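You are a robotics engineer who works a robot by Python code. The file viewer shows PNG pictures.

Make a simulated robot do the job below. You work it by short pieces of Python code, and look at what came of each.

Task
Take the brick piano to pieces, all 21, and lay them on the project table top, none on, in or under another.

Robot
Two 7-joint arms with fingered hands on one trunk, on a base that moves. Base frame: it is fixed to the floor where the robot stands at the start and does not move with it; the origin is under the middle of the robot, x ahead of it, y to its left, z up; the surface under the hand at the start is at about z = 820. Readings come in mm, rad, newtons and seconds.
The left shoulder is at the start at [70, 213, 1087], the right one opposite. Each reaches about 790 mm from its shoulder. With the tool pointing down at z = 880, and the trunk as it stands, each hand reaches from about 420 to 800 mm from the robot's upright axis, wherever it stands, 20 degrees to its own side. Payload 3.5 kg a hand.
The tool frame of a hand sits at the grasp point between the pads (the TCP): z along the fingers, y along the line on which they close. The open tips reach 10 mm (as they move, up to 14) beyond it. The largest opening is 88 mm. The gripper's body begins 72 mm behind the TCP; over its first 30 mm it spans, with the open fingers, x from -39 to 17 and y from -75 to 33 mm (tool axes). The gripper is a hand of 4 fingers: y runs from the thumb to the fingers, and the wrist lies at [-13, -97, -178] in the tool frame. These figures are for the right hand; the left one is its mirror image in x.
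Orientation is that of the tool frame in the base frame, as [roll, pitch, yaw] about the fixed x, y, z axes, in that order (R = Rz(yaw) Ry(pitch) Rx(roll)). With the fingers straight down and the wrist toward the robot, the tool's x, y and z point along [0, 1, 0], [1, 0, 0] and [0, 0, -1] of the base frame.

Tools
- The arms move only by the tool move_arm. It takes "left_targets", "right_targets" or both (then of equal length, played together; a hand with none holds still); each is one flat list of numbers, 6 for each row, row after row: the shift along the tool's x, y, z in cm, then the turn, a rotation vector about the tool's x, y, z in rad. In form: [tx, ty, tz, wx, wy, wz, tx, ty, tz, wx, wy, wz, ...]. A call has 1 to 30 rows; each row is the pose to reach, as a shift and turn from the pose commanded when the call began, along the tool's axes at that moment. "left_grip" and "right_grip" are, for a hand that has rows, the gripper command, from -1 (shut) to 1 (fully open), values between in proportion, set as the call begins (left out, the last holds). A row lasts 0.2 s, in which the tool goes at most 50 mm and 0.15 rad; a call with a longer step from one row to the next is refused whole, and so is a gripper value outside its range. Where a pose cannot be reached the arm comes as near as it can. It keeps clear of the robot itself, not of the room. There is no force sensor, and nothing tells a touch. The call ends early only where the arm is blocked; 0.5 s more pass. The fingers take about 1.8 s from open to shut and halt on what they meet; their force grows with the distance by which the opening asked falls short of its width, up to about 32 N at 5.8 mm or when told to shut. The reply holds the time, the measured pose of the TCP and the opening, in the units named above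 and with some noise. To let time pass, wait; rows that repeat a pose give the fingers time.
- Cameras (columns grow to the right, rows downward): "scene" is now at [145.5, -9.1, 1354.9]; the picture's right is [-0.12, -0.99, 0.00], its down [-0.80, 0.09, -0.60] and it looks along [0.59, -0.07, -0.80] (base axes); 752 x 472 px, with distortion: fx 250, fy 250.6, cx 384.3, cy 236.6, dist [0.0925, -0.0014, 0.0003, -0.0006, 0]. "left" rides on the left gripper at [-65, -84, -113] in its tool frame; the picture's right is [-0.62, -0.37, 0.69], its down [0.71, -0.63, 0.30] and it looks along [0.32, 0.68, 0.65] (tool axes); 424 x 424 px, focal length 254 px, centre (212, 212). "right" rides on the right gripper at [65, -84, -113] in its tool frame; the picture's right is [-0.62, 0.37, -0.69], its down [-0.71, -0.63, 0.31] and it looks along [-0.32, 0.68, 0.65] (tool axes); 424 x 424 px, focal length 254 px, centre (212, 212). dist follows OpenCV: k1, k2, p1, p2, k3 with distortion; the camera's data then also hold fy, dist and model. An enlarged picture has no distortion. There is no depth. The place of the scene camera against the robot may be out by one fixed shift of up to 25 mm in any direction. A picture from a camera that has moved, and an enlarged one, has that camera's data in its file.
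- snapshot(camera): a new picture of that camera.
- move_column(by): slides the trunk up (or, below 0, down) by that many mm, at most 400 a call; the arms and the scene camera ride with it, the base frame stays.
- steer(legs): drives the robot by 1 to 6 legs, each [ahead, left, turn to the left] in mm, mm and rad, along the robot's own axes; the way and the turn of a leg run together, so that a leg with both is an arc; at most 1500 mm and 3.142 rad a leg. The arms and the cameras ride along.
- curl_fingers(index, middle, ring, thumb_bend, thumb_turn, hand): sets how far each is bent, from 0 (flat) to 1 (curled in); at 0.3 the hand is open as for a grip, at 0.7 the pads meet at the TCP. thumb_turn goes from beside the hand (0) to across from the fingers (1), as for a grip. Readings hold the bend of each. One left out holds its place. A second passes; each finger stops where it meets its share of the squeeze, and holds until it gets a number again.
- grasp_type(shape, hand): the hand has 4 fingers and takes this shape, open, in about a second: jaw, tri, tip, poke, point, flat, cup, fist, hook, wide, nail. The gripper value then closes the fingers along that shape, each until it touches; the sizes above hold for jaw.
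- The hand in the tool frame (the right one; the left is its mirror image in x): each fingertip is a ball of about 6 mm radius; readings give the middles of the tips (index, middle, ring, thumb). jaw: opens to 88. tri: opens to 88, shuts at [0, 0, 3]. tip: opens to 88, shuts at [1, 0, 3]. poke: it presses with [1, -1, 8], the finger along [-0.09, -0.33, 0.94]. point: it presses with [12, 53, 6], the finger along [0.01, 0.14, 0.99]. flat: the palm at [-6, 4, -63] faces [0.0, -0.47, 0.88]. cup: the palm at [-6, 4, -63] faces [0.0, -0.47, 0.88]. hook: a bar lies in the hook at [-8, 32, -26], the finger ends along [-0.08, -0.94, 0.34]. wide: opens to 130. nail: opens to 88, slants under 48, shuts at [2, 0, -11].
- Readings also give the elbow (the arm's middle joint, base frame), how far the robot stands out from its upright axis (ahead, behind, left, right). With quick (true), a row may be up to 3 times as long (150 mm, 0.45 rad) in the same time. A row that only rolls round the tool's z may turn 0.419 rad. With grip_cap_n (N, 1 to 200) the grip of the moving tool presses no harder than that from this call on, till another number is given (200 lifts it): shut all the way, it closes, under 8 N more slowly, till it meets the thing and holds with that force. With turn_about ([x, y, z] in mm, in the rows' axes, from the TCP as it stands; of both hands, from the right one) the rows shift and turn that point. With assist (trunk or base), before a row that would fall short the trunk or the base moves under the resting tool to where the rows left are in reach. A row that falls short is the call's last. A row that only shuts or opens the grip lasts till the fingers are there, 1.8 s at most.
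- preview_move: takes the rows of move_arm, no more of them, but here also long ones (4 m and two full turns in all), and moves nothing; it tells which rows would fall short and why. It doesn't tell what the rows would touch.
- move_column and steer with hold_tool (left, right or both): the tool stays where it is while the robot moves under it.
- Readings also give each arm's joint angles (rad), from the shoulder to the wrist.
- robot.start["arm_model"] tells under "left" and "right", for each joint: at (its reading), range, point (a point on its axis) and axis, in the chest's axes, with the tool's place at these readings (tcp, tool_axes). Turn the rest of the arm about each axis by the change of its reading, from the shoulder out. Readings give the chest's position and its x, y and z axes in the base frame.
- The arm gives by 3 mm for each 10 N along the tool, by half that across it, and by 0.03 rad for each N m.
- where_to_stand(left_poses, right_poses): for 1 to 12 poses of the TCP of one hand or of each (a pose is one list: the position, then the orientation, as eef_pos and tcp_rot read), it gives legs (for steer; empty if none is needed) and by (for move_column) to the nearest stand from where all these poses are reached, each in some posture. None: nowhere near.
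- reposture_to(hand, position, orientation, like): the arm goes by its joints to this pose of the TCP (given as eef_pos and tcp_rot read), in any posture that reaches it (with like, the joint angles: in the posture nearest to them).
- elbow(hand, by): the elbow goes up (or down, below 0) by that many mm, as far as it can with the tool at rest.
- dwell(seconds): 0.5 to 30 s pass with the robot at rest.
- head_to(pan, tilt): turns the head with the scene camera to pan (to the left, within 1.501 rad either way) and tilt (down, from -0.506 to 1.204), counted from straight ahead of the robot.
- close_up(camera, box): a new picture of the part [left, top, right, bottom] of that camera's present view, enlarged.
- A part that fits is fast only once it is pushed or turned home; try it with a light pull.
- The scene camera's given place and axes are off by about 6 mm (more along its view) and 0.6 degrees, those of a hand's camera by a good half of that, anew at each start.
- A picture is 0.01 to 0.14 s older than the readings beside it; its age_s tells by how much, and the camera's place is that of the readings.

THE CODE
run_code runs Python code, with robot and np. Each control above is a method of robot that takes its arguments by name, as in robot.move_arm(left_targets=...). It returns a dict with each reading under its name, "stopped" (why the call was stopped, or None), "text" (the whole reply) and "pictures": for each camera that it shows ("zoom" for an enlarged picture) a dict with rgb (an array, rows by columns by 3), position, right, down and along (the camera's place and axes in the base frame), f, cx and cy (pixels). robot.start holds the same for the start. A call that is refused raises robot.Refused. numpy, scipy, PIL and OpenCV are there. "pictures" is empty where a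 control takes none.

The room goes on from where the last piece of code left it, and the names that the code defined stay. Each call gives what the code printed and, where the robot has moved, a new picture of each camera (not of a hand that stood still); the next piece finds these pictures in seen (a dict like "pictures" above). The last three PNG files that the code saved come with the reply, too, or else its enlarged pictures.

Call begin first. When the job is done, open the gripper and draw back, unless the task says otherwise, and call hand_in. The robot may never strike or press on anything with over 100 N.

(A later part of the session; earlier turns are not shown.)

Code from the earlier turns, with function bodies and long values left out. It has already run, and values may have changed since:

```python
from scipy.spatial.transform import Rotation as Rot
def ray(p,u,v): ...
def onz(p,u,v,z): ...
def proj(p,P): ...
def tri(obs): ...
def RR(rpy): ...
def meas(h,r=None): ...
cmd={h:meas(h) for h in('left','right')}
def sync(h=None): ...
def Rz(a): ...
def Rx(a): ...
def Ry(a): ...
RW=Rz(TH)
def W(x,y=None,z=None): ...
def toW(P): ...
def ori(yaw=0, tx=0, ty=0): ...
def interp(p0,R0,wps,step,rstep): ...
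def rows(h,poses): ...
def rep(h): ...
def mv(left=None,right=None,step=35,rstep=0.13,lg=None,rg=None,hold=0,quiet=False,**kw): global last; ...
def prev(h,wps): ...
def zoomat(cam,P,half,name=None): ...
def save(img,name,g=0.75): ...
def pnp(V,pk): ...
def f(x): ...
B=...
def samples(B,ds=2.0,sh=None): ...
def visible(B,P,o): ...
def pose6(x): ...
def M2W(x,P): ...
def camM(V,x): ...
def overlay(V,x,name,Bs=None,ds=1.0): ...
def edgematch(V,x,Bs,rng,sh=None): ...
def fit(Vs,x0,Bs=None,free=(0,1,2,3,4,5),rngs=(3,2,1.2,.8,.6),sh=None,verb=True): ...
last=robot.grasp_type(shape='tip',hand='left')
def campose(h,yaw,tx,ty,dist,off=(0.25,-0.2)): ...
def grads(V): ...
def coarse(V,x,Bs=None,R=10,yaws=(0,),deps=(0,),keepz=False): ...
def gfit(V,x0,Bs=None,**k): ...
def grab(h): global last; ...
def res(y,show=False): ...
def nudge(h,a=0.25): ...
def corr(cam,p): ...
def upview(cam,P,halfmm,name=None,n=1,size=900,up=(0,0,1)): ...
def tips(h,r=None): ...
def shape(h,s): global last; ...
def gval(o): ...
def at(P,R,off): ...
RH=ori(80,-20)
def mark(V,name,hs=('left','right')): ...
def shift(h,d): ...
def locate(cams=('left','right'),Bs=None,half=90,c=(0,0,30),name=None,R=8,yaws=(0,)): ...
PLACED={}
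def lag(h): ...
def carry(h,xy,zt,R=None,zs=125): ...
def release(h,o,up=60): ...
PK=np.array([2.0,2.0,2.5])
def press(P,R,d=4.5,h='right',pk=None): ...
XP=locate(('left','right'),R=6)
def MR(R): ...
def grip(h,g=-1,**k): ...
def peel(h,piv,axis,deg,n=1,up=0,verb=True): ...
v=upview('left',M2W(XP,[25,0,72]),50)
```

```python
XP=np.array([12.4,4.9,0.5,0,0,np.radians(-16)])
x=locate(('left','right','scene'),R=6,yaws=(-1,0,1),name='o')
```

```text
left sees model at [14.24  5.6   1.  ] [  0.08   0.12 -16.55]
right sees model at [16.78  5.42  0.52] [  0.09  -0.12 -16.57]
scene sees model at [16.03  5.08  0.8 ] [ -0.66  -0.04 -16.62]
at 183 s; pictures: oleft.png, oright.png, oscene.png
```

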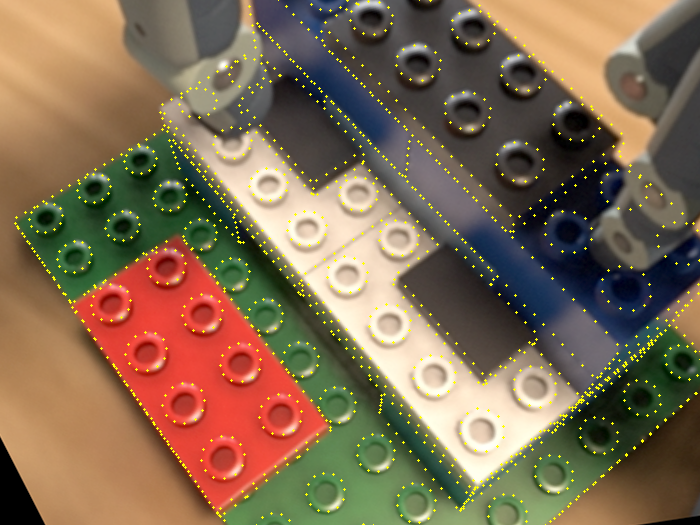

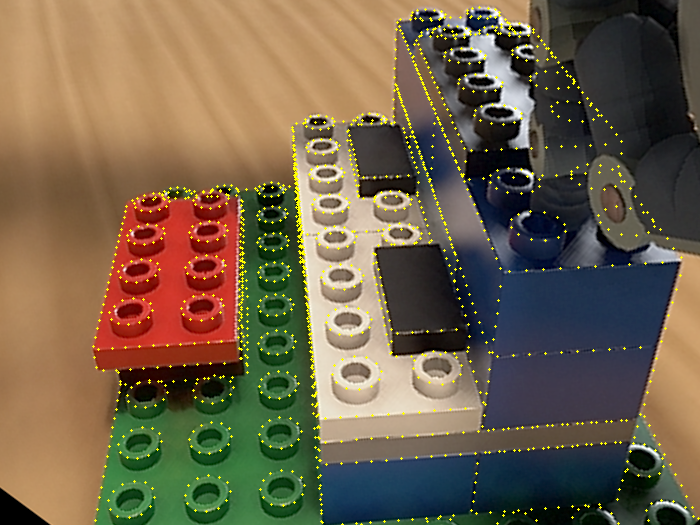

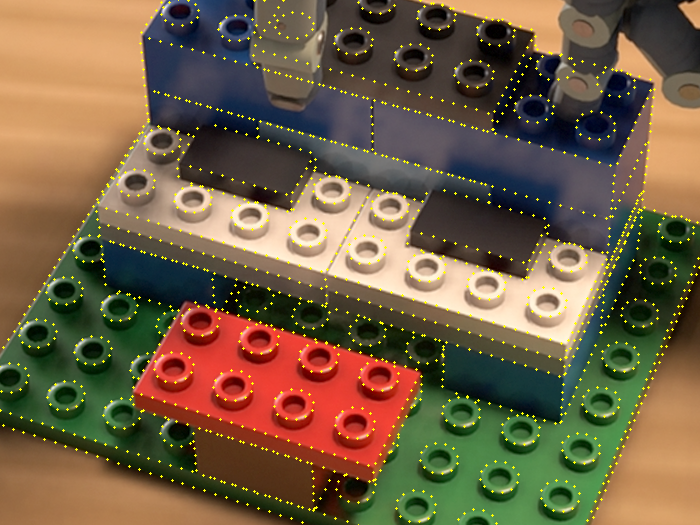

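```python
XP=np.array([15.3,5.4,0.5,0,0,np.radians(-16.6)])
mv(right=shift('right',[0,0,-3]),step=2)
G=(M2W(XP,[32,-19,75.3]),MR(ori(0,-2,-10)))
print(toW(G[0]),prev('left',G))
mv(left=[(G[0]+[0,0,30],G[1])]);nudge('left')
mv(left=G,step=10)
grip('left',gval(12))
v=upview('right',M2W(XP,[25,-15,72]),40);mark(v,'a')
v=upview('left',M2W(XP,[25,-15,72]),50);mark(v,'b')
```

```text
right at [ 33.69 -52.9   77.99] err [1.87 0.   7.43] rot [ 0.27 -0.28 -0.06] open 0.1
[ 40.54 -21.95  75.8 ] every row is in reach
left fingertips at the last pose, as now bent (base frame): [[646.0, 214.0, 894.0], [620.0, 240.0, 933.0], [622.0, 254.0, 938.0], [590.0, 235.0, 892.0]]
left at [ 41.51 -22.62 105.69] err [ 0.97 -0.67 -0.11] rot [ 0.15  0.01 -0.06] open 45.0
left at [ 39.67 -22.14  76.49] err [-0.86 -0.19  0.69] rot [0.15 0.01 0.05] open 45.0
left grip 23.5 [ 58.48 -27.55  73.82  22.16 -17.69  73.96]
at 188 s; pictures: scene, left, a.png, b.png
```

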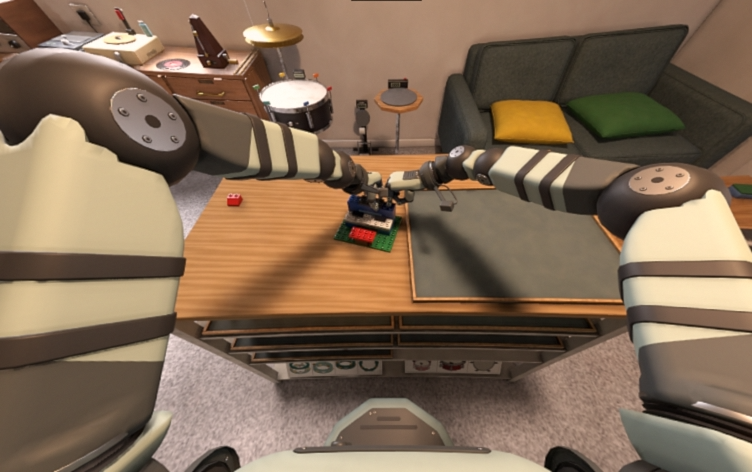

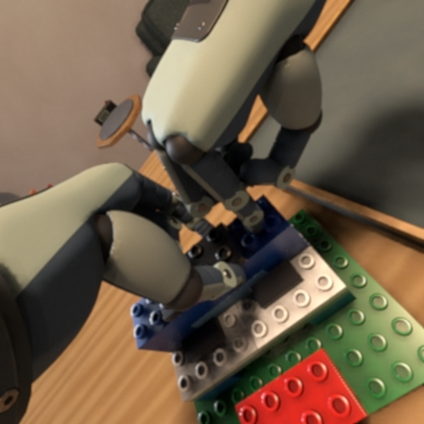

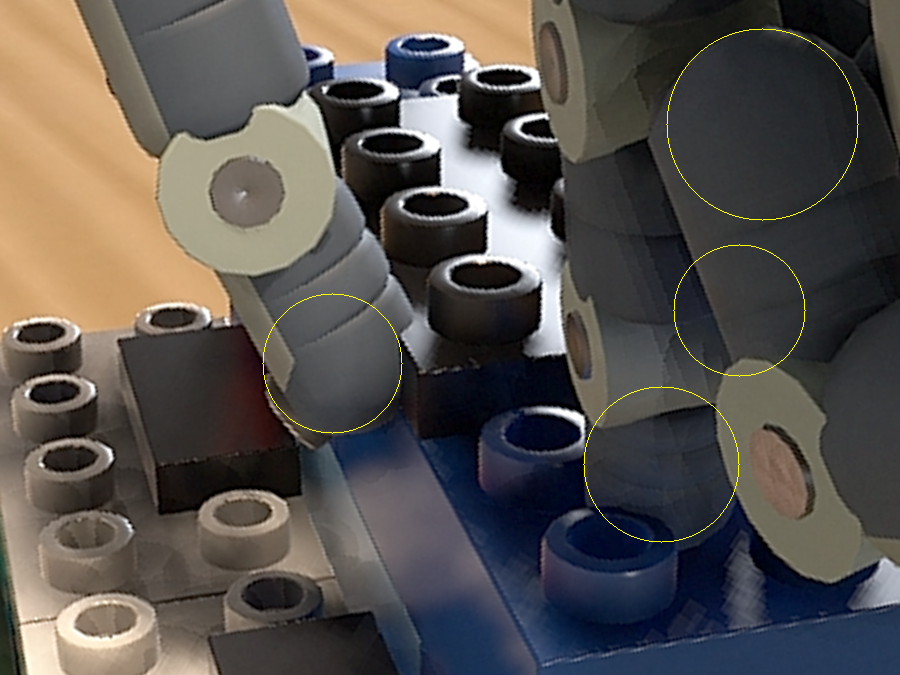

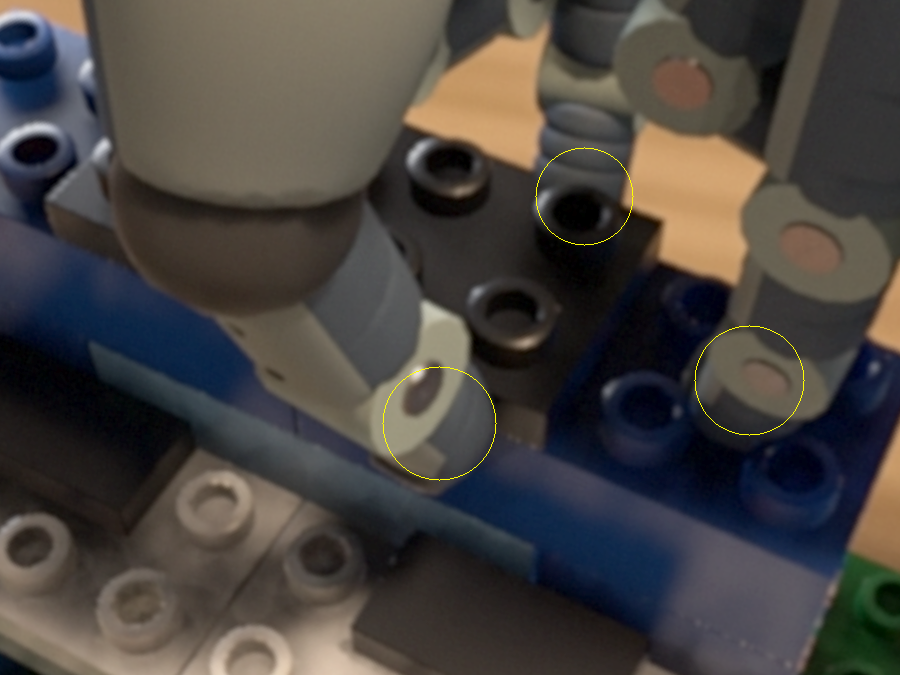

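```python
def peel(h,piv,axis,deg,n=1,up=0,verb=True,tol=2.5):
    o='left' if h=='right' else 'right'
    P=M2W(XP,piv);ax=RW@Rz(XP[5])@np.array(axis,float);o0=last[h+'_opening']
    for i in range(n):
        Q=Rot.from_rotvec(ax*np.radians(deg)).as_matrix();p,R=cmd[h]
        mv(**{h:(P+Q@(p-P)+[0,0,up],Q@R)},quiet=True);P=P+[0,0,up]
        if verb:print('lag',lag(h),'other',lag(o),'open',last[h+'_opening'],np.array(last[h+'_fingertips'])[[0,3]].ravel())
        if abs(last[h+'_opening']-o0)>tol: print('grip changed');return False
    return True
peel('left',[32,32,70.4],[-1,0,0],1.7,3)
v=upview('right',M2W(XP,[25,-15,72]),40);mark(v,'a')
v=upview('left',M2W(XP,[25,-15,72]),50);mark(v,'b')
```

```text
lag [-0.5  -0.52 -0.52] other [ 1.68 -0.21  7.33] open 23.2 [  1.2  19.1   3.3   0.  -18.5   2. ]
lag [-0.31 -0.01 -2.02] other [1.85 0.2  7.33] open 23.2 [  1.2  19.1   3.3   0.  -18.5   2. ]
lag [ 0.33  1.09 -2.62] other [ 1.3  -0.54  6.33] open 22.7 [  1.2  19.1   3.3   0.  -18.5   2. ]
at 190 s; pictures: scene, left, a.png, b.png
```

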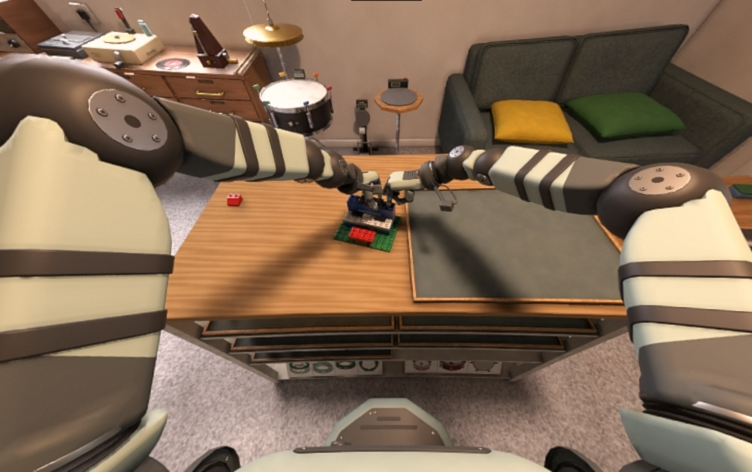

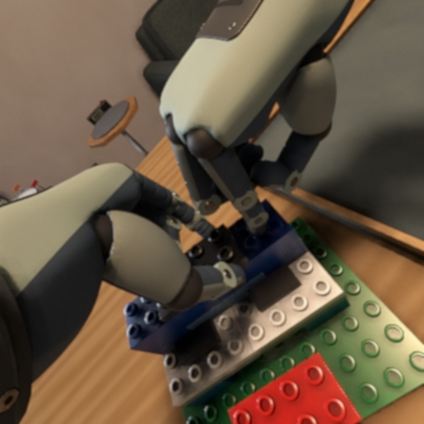

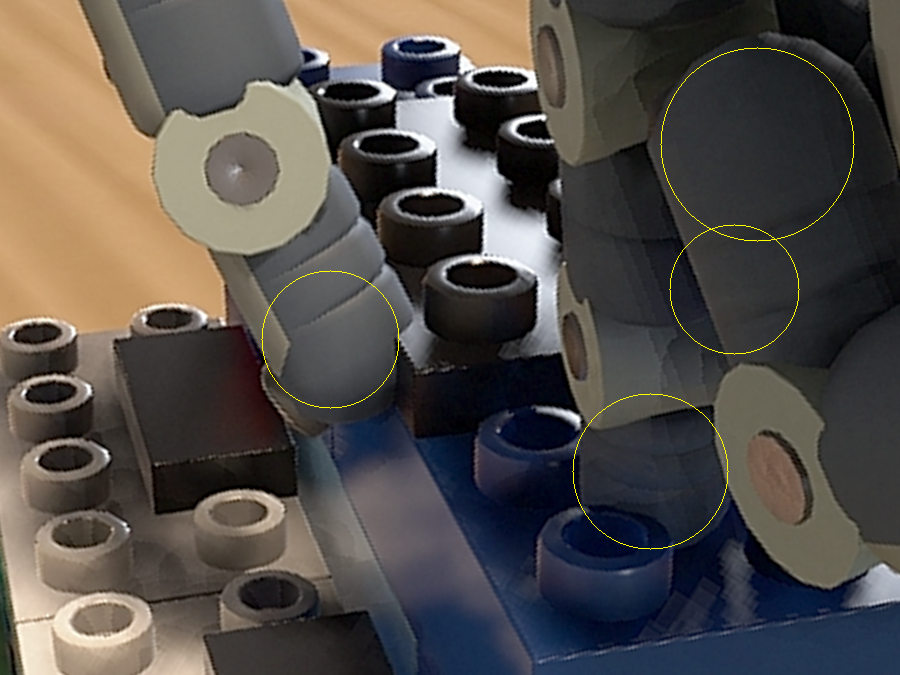

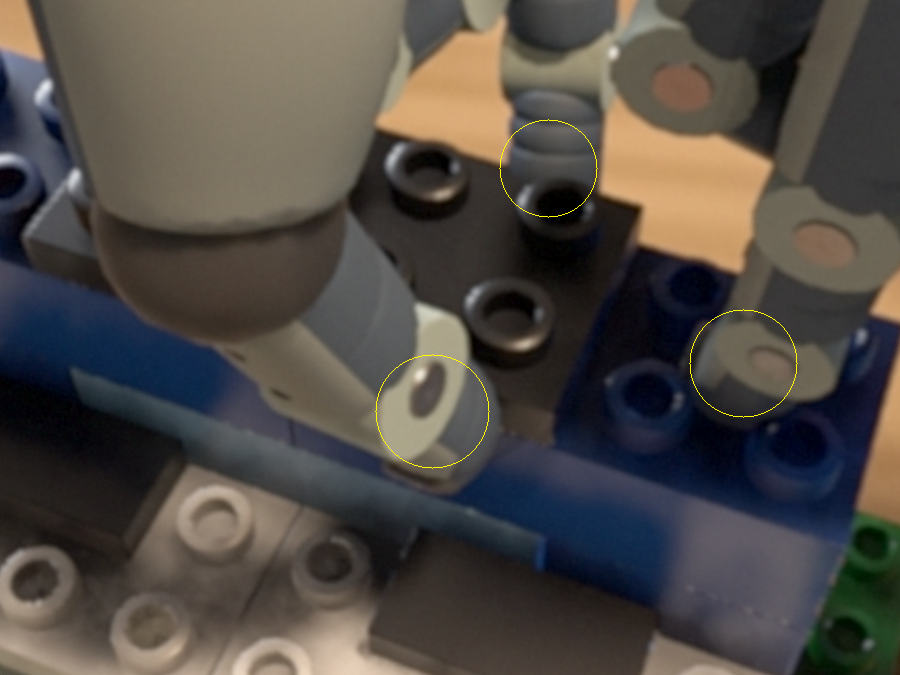

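```python
peel('left',[32,32,70.4],[-1,0,0],0.5,3,up=0.7)
v=upview('right',M2W(XP,[25,-15,72]),40);mark(v,'a')
v=upview('left',M2W(XP,[25,-15,72]),50);mark(v,'b')
```

```text
lag [ 0.48 -0.08 -3.76] other [ 1.49 -0.32  6.33] open 22.6 [  1.2  19.1   3.3   0.  -18.5   2. ]
lag [-0.88  0.35 -3.  ] other [ 1.38 -0.23  6.63] open 22.5 [  1.2  19.1   3.3   0.  -18.5   2. ]
lag [ 1.39 -1.09  3.27] other [-1.17  0.5   5.93] open 16.8 [-3.5  0.  -2.9  2.3 -3.5 -2. ]
grip changed
at 192 s; pictures: scene, left, a.png, b.png
```

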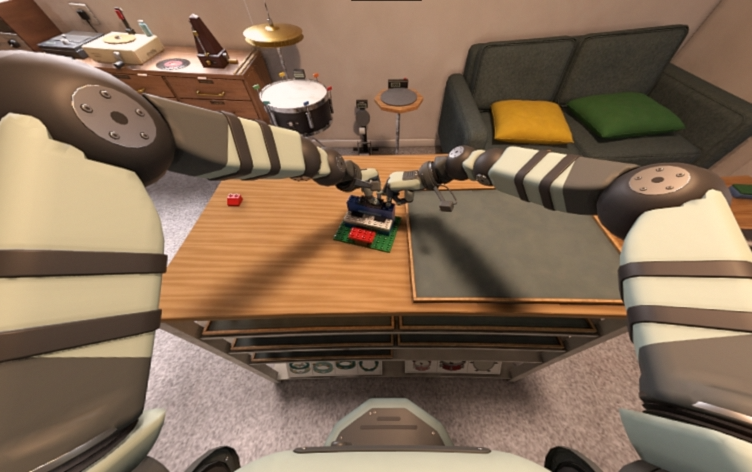

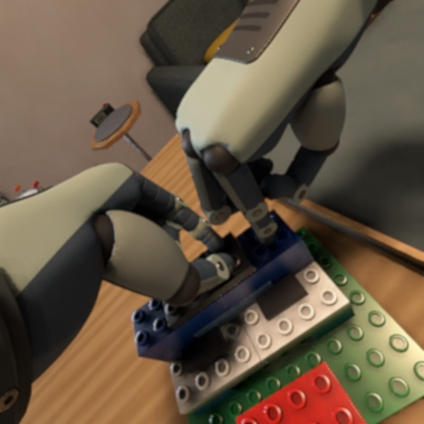

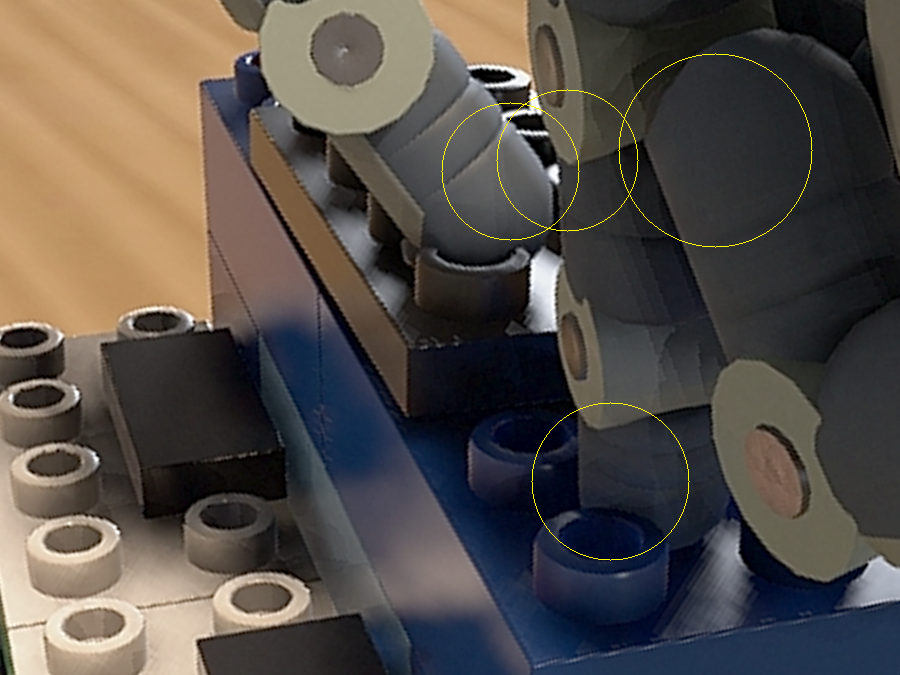

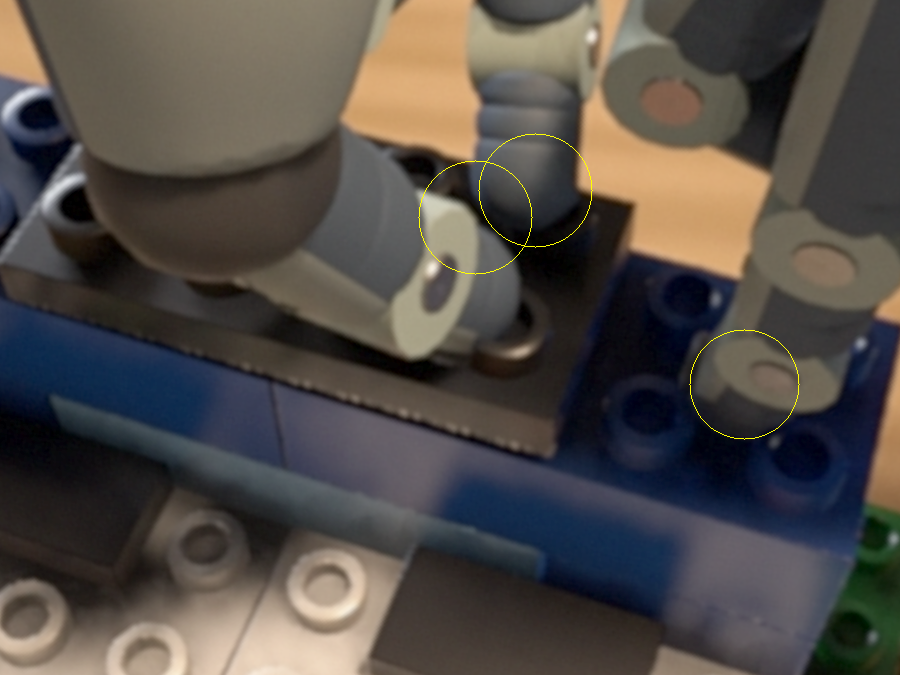

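```python
mv(left=shift('left',[0,0,12]),step=6,quiet=True);mv(lg=gval(46),quiet=True);mv(lg=gval(46),hold=2);nudge('left')
x=locate(('left','right'),R=4);XP[[0,1,5]]=x[[0,1,5]]
G=(M2W(XP,[32,-20,74.5]),MR(ori(0,-2,-10)))
mv(left=[(G[0]+[0,0,15],G[1])],quiet=True);nudge('left')
mv(left=G,step=8)
grip('left',gval(12))
v=upview('right',M2W(XP,[25,-15,72]),40);mark(v,'a')
peel('left',[32,32,70.4],[-1,0,0],0.8,5,up=0.7)
v=upview('right',M2W(XP,[25,-15,72]),40);mark(v,'b')
```

```text
left at [ 40.63 -19.87  95.49] err [-0.17  1.21 -0.23] rot [-0.19 -0.14 -0.04] open 45.2
left sees model at [12.83  7.05 -0.05] [  0.38   0.23 -14.83]
right sees model at [15.01  5.58  0.75] [  0.21   0.   -14.93]
left at [ 39.71 -21.14  74.09] err [-0.01  0.1  -0.91] rot [ 0.06 -0.08 -0.1 ] open 45.2
left grip 23.4 [ 56.36 -27.73  73.14  21.21 -19.06  72.64]
lag [-0.38 -0.59 -1.63] other [-0.65  0.24  5.83] open 23.3 [  0.   17.7   2.9  -0.8 -18.5   2.3]
lag [-0.21 -0.55 -2.56] other [-0.46  0.35  7.73] open 23.2 [  0.   17.7   2.9  -0.8 -18.5   2.3]
lag [-0.31 -0.93 -1.08] other [-0.27  0.46  7.73] open 23.0 [ -0.6  19.3   3.5   0.9 -18.5   1.6]
lag [ 0.95 -0.74  2.5 ] other [-0.05  0.28  7.63] open 10.7 [-3.6  1.5 -0.5  0.  -6.4 -0.9]
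grip changed
at 203 s; pictures: scene, left, a.png, b.png
```

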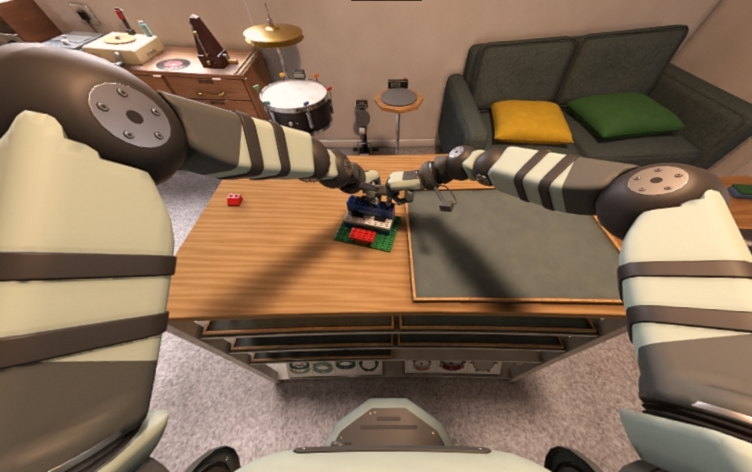

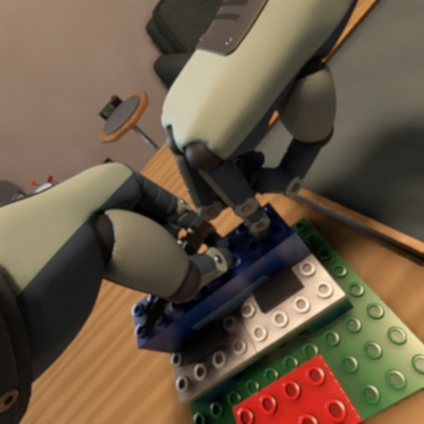

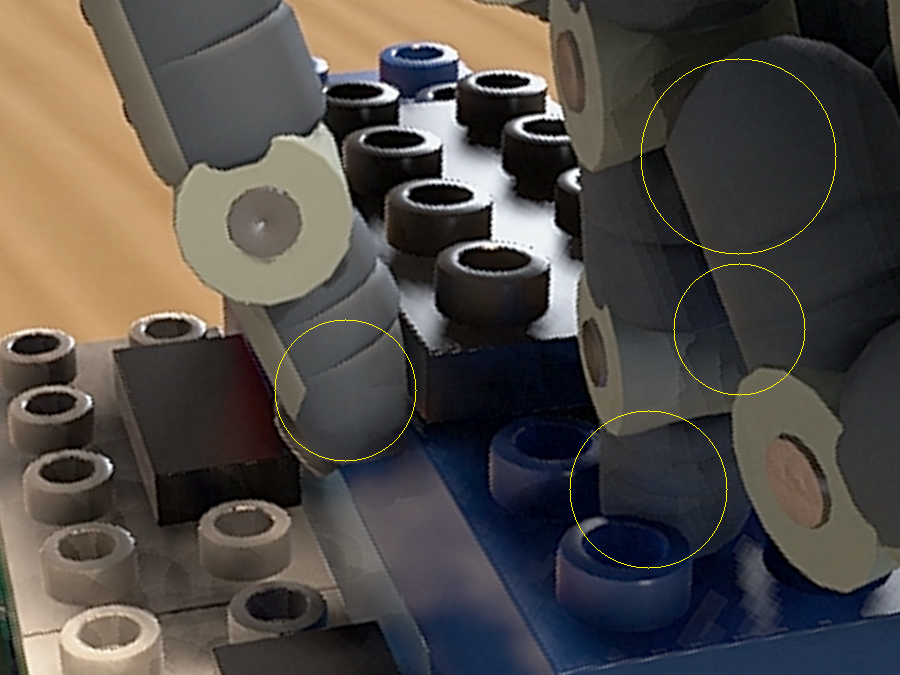

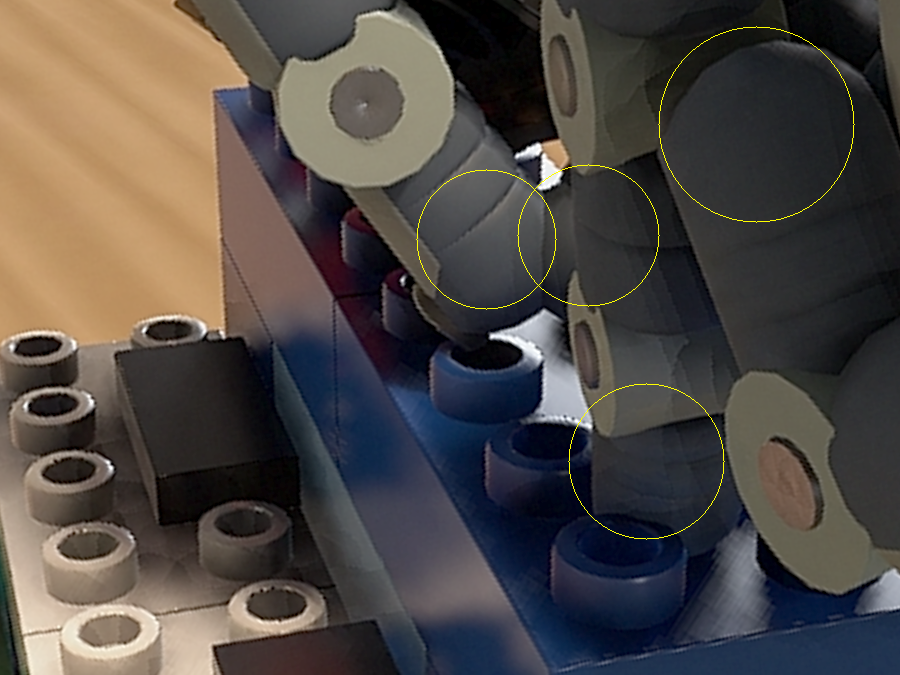

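```python
v=upview('right',M2W(XP,[32,10,85]),70,'a')
v=upview('left',M2W(XP,[32,20,80]),80,'b')
v=upview('scene',M2W(XP,[32,20,70]),110,'c')
```

```text
at 203 s; pictures: a.png, b.png, c.png
```

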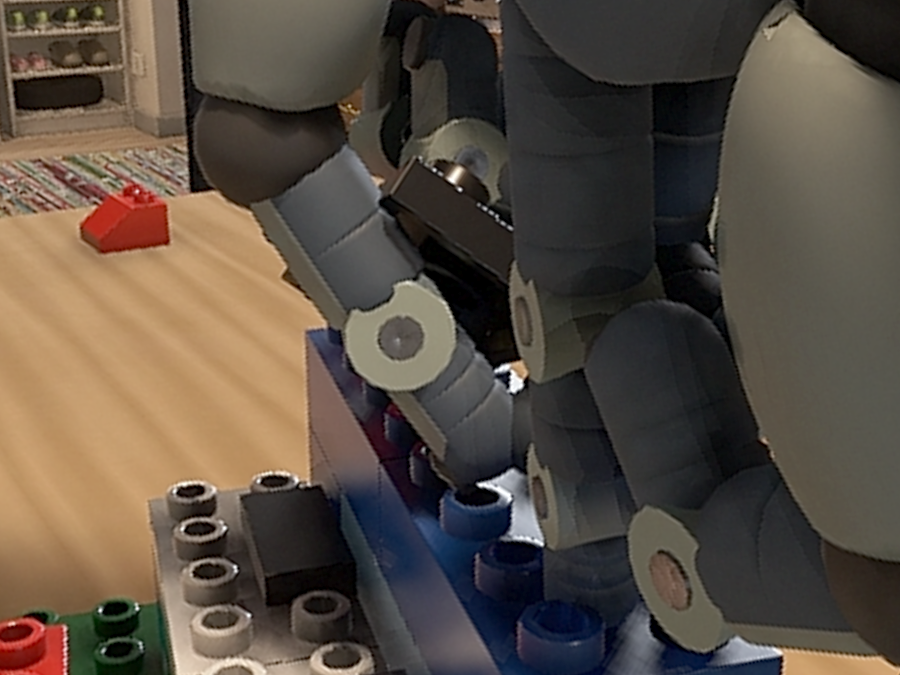

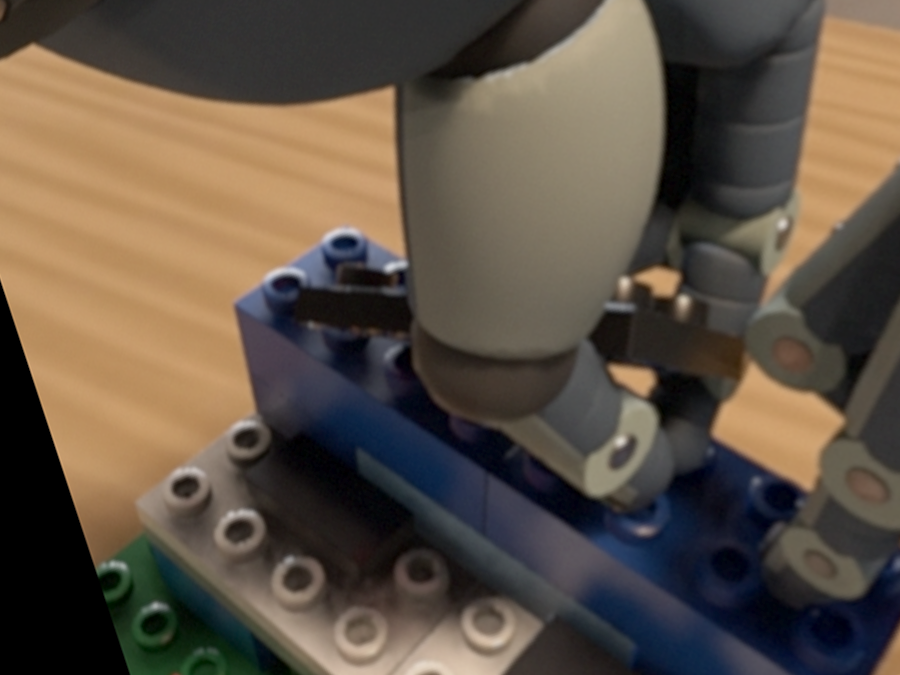

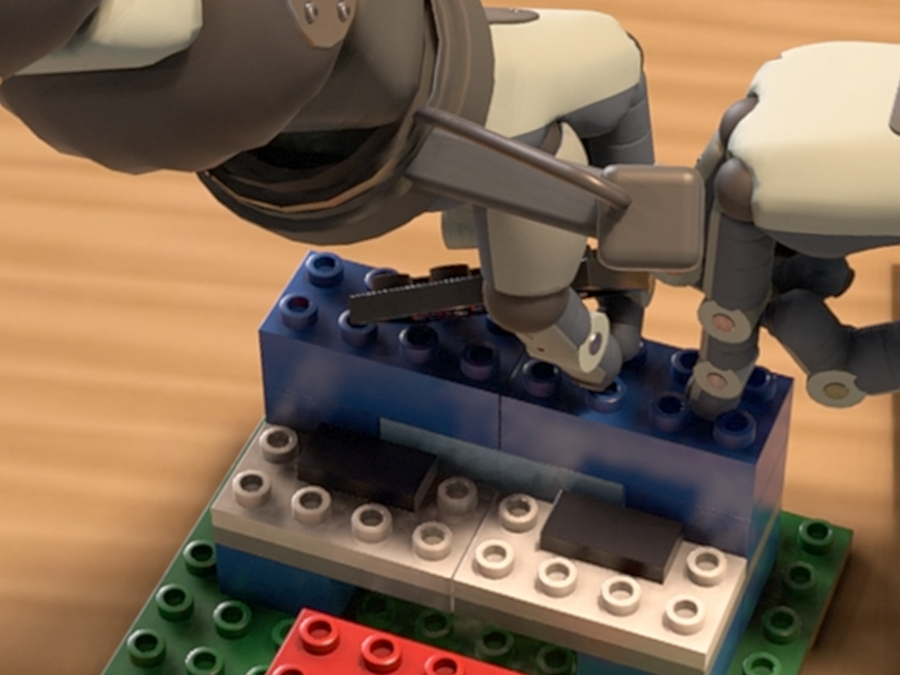

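```python
p0=robot.close_up(camera='left',box=[110,190,260,340])['pictures']['zoom']['rgb']
mv(left=shift('left',[0,0,5]),step=1.5)
p1=robot.close_up(camera='left',box=[110,190,260,340])['pictures']['zoom']['rgb']
save(np.hstack([p0,p1]),'a')
v=upview('right',M2W(XP,[32,10,85]),60,'b')
```

```text
left at [ 39.59 -20.84  85.49] err [-0.21  0.09 -0.2 ] rot [-0.08 -0.14  0.33] open 10.7
at 205 s; pictures: scene, left, a.png, b.png
```

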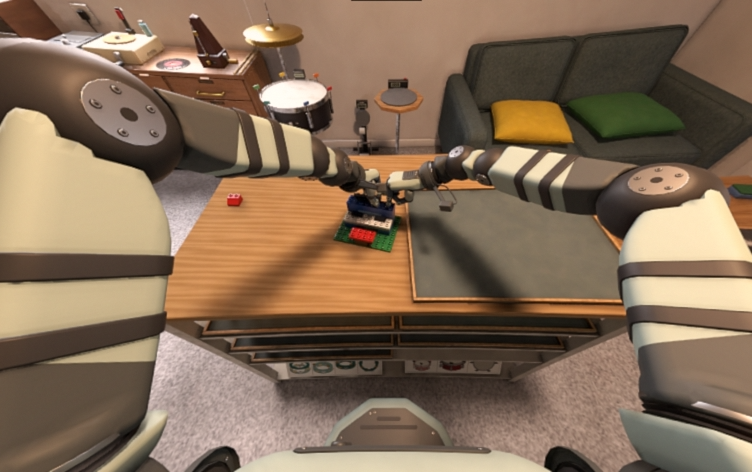

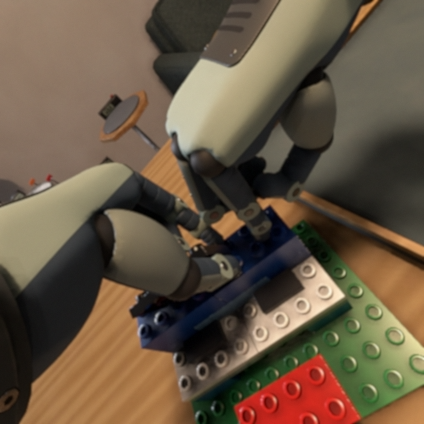

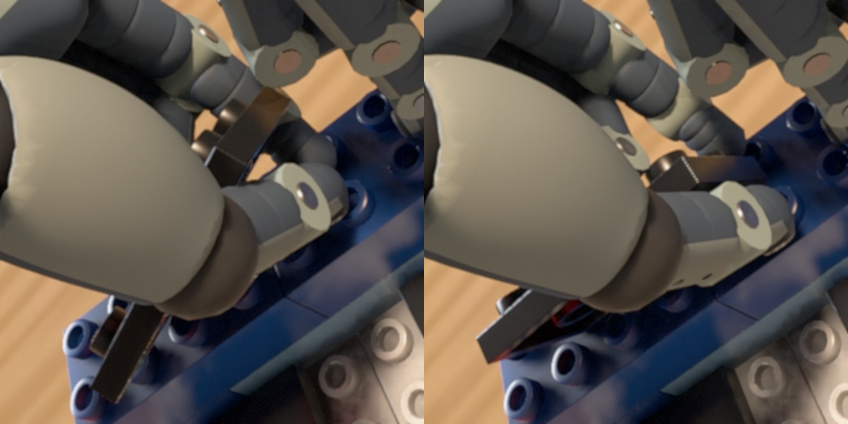

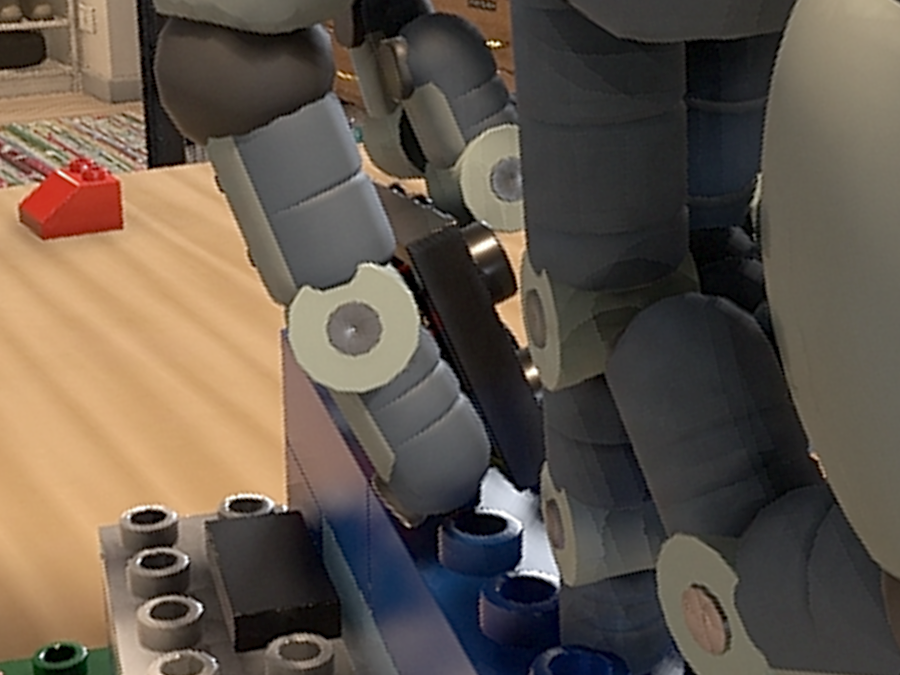

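```python
grip('left',-1,grip_cap_n=7)
p0=robot.close_up(camera='left',box=[110,190,260,340])['pictures']['zoom']['rgb']
mv(left=shift('left',[0,0,3]),step=1.5)
p1=robot.close_up(camera='left',box=[110,190,260,340])['pictures']['zoom']['rgb']
save(np.hstack([p0,p1]),'a')
v=upview('right',M2W(XP,[32,10,85]),60,'b')
```

```text
left grip 7.7 [ 47.22 -24.63  82.83  31.41 -19.67  83.72]
left at [ 38.94 -20.18  89.29] err [-0.85  0.75  0.6 ] rot [-0.11 -0.25  0.35] open 6.4
at 208 s; pictures: scene, left, a.png, b.png
```

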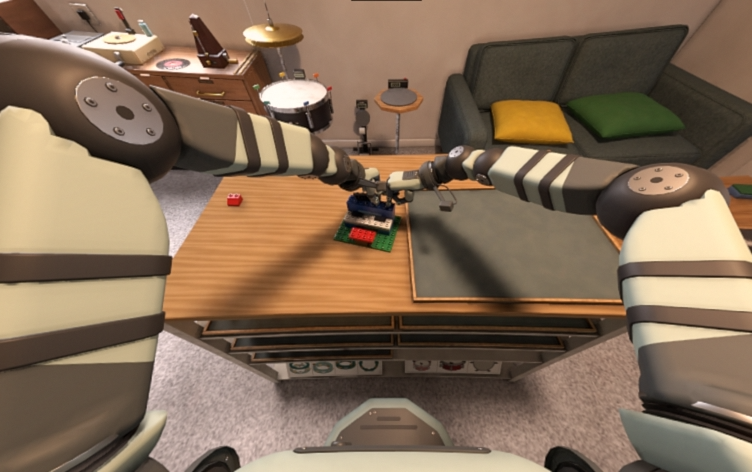

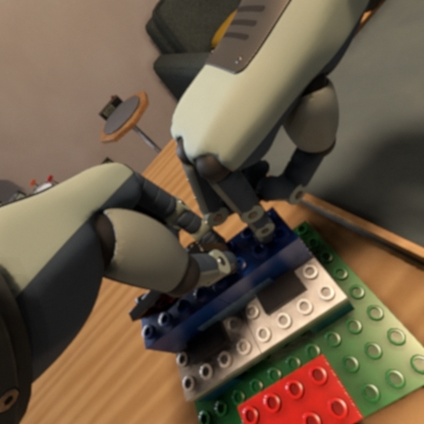

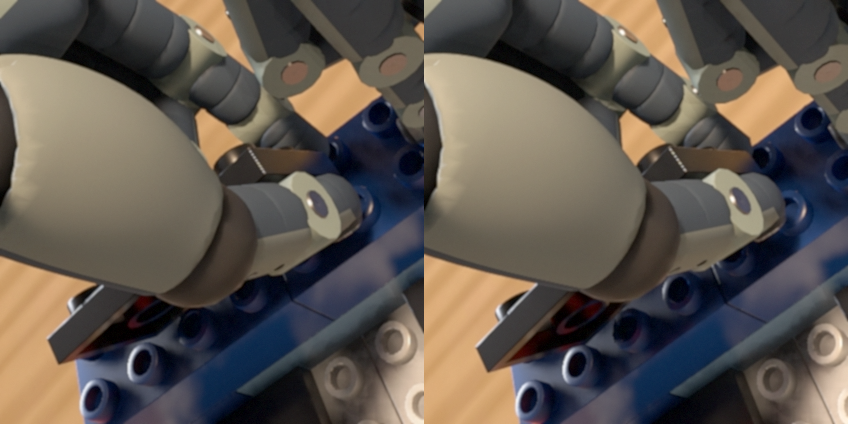

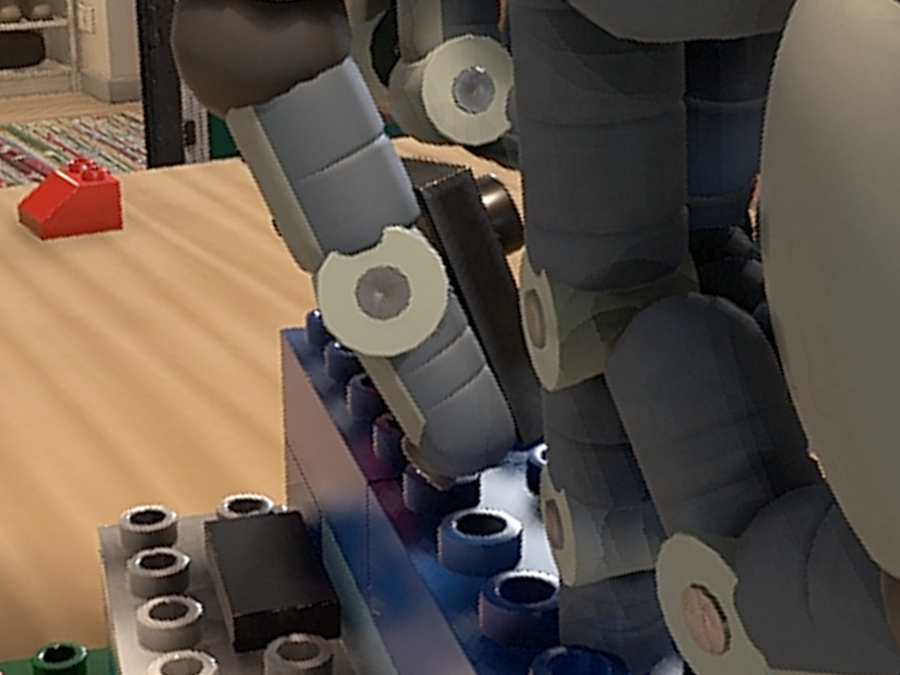

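```python
mv(left=shift('left',[0,0,6]),step=2)
p0=robot.close_up(camera='left',box=[110,190,260,340])['pictures']['zoom']['rgb']
mv(left=shift('left',[0,10,4]),step=4)
p1=robot.close_up(camera='left',box=[110,190,260,340])['pictures']['zoom']['rgb']
save(np.hstack([p0,p1]),'a')
v=upview('right',M2W(XP,[32,10,95]),60,'b')
v=upview('scene',M2W(XP,[32,10,95]),70,'c')
```

```text
left at [ 39.83 -21.53  94.29] err [ 0.04 -0.6  -0.4 ] rot [-0.05 -0.03  0.3 ] open 6.4
left at [ 38.9  -10.47  98.99] err [-0.89  0.47  0.3 ] rot [-0.03 -0.15  0.33] open 6.4
at 210 s; pictures: scene, left, a.png, b.png, c.png
```

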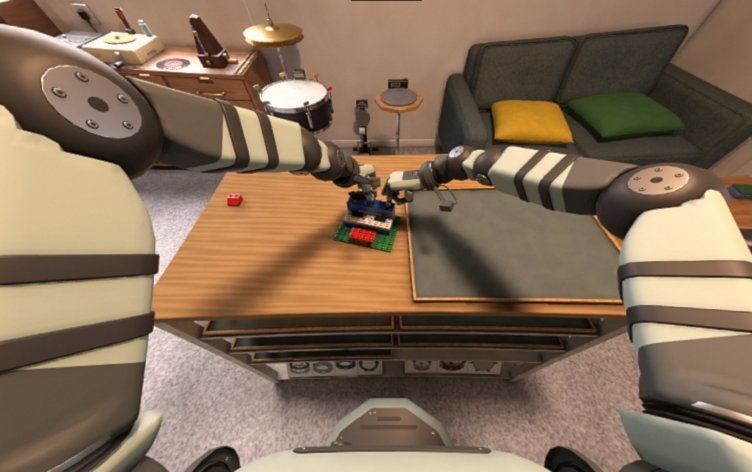

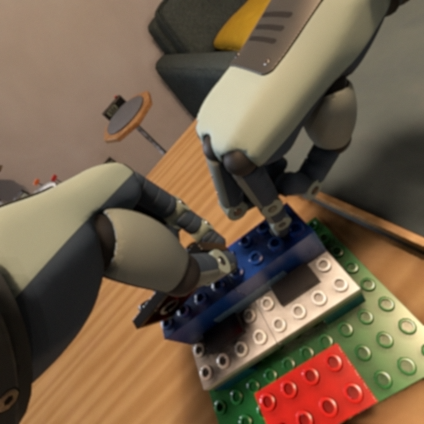

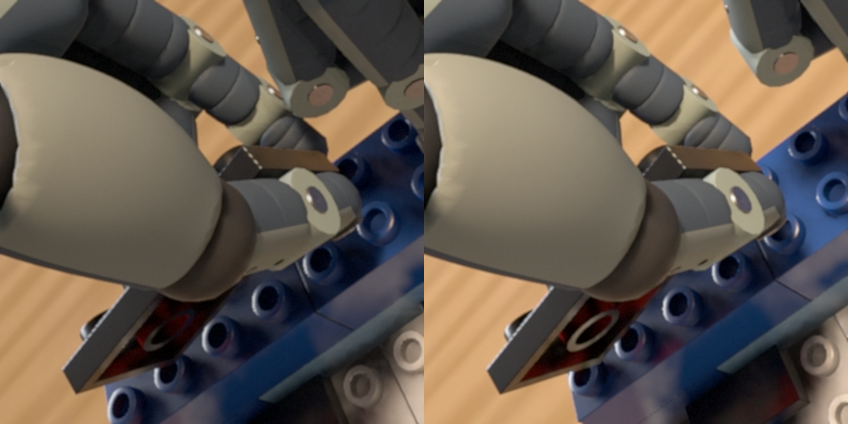

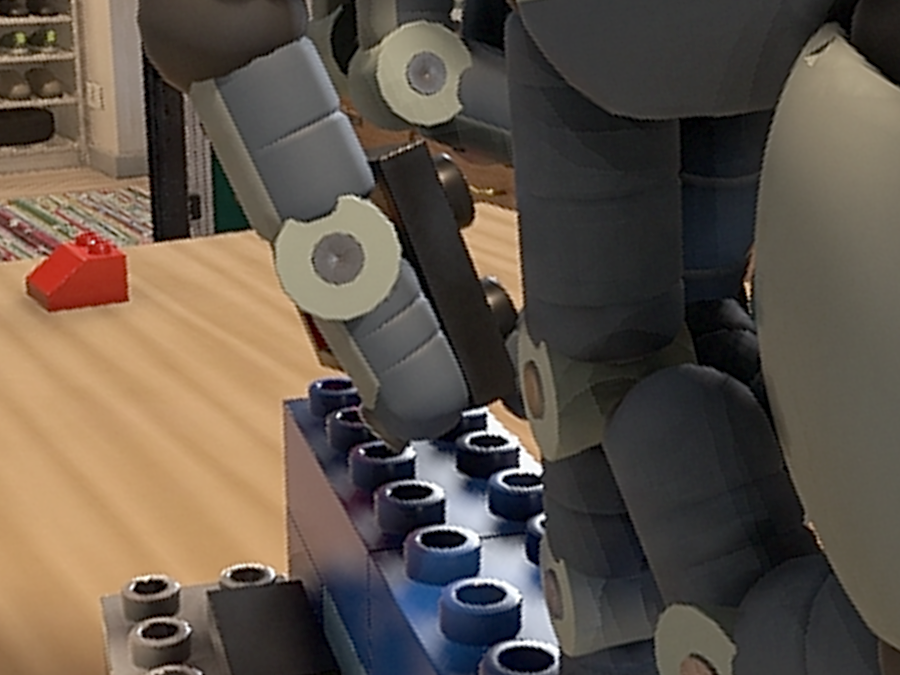

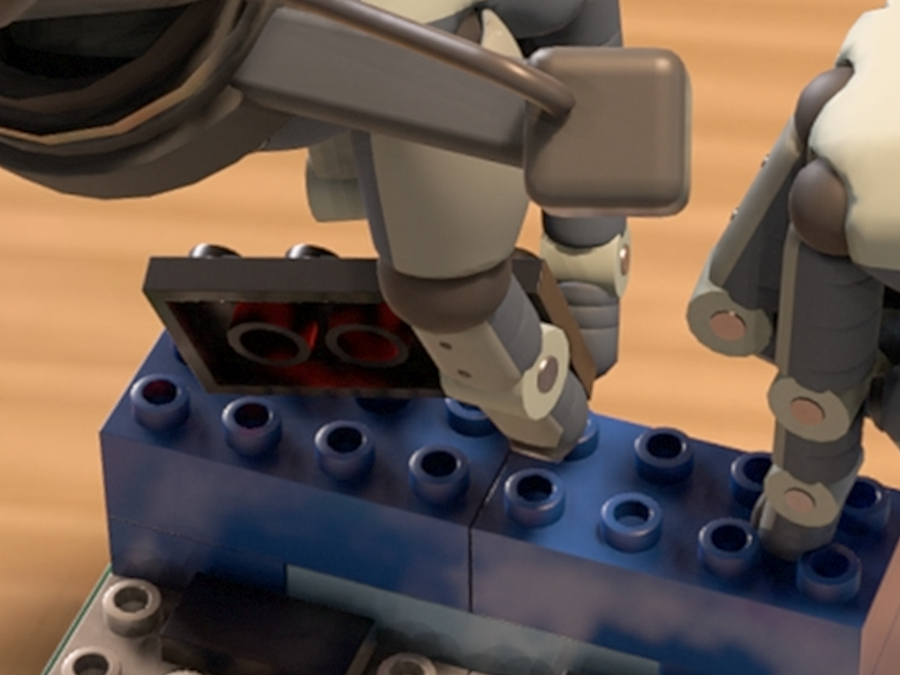

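```python
B.pop('black')
R=cmd['left'][1];R2=Rz(np.radians(10))@R
mv(left=[(W(45,20,108),R),(W(70,130,108),R),(W(100,180,45),R),(W(150,240,30),R2)],step=14);nudge('left')
mv(left=(W(150,240,11),R2),step=4)
v=upview('left',W(150,260,10),60,'a');v=upview('scene',W(150,260,10),70,'b')
```

```text
left at [148.77 240.73  28.39] err [-1.23  0.73 -1.61] rot [-0.16 -0.03  0.1 ] open 6.4
left at [150.7  241.96  11.49] err [0.7  1.96 0.49] rot [ 0.01 -0.1  -0.  ] open 6.4
at 217 s; pictures: scene, left, a.png, b.png
```

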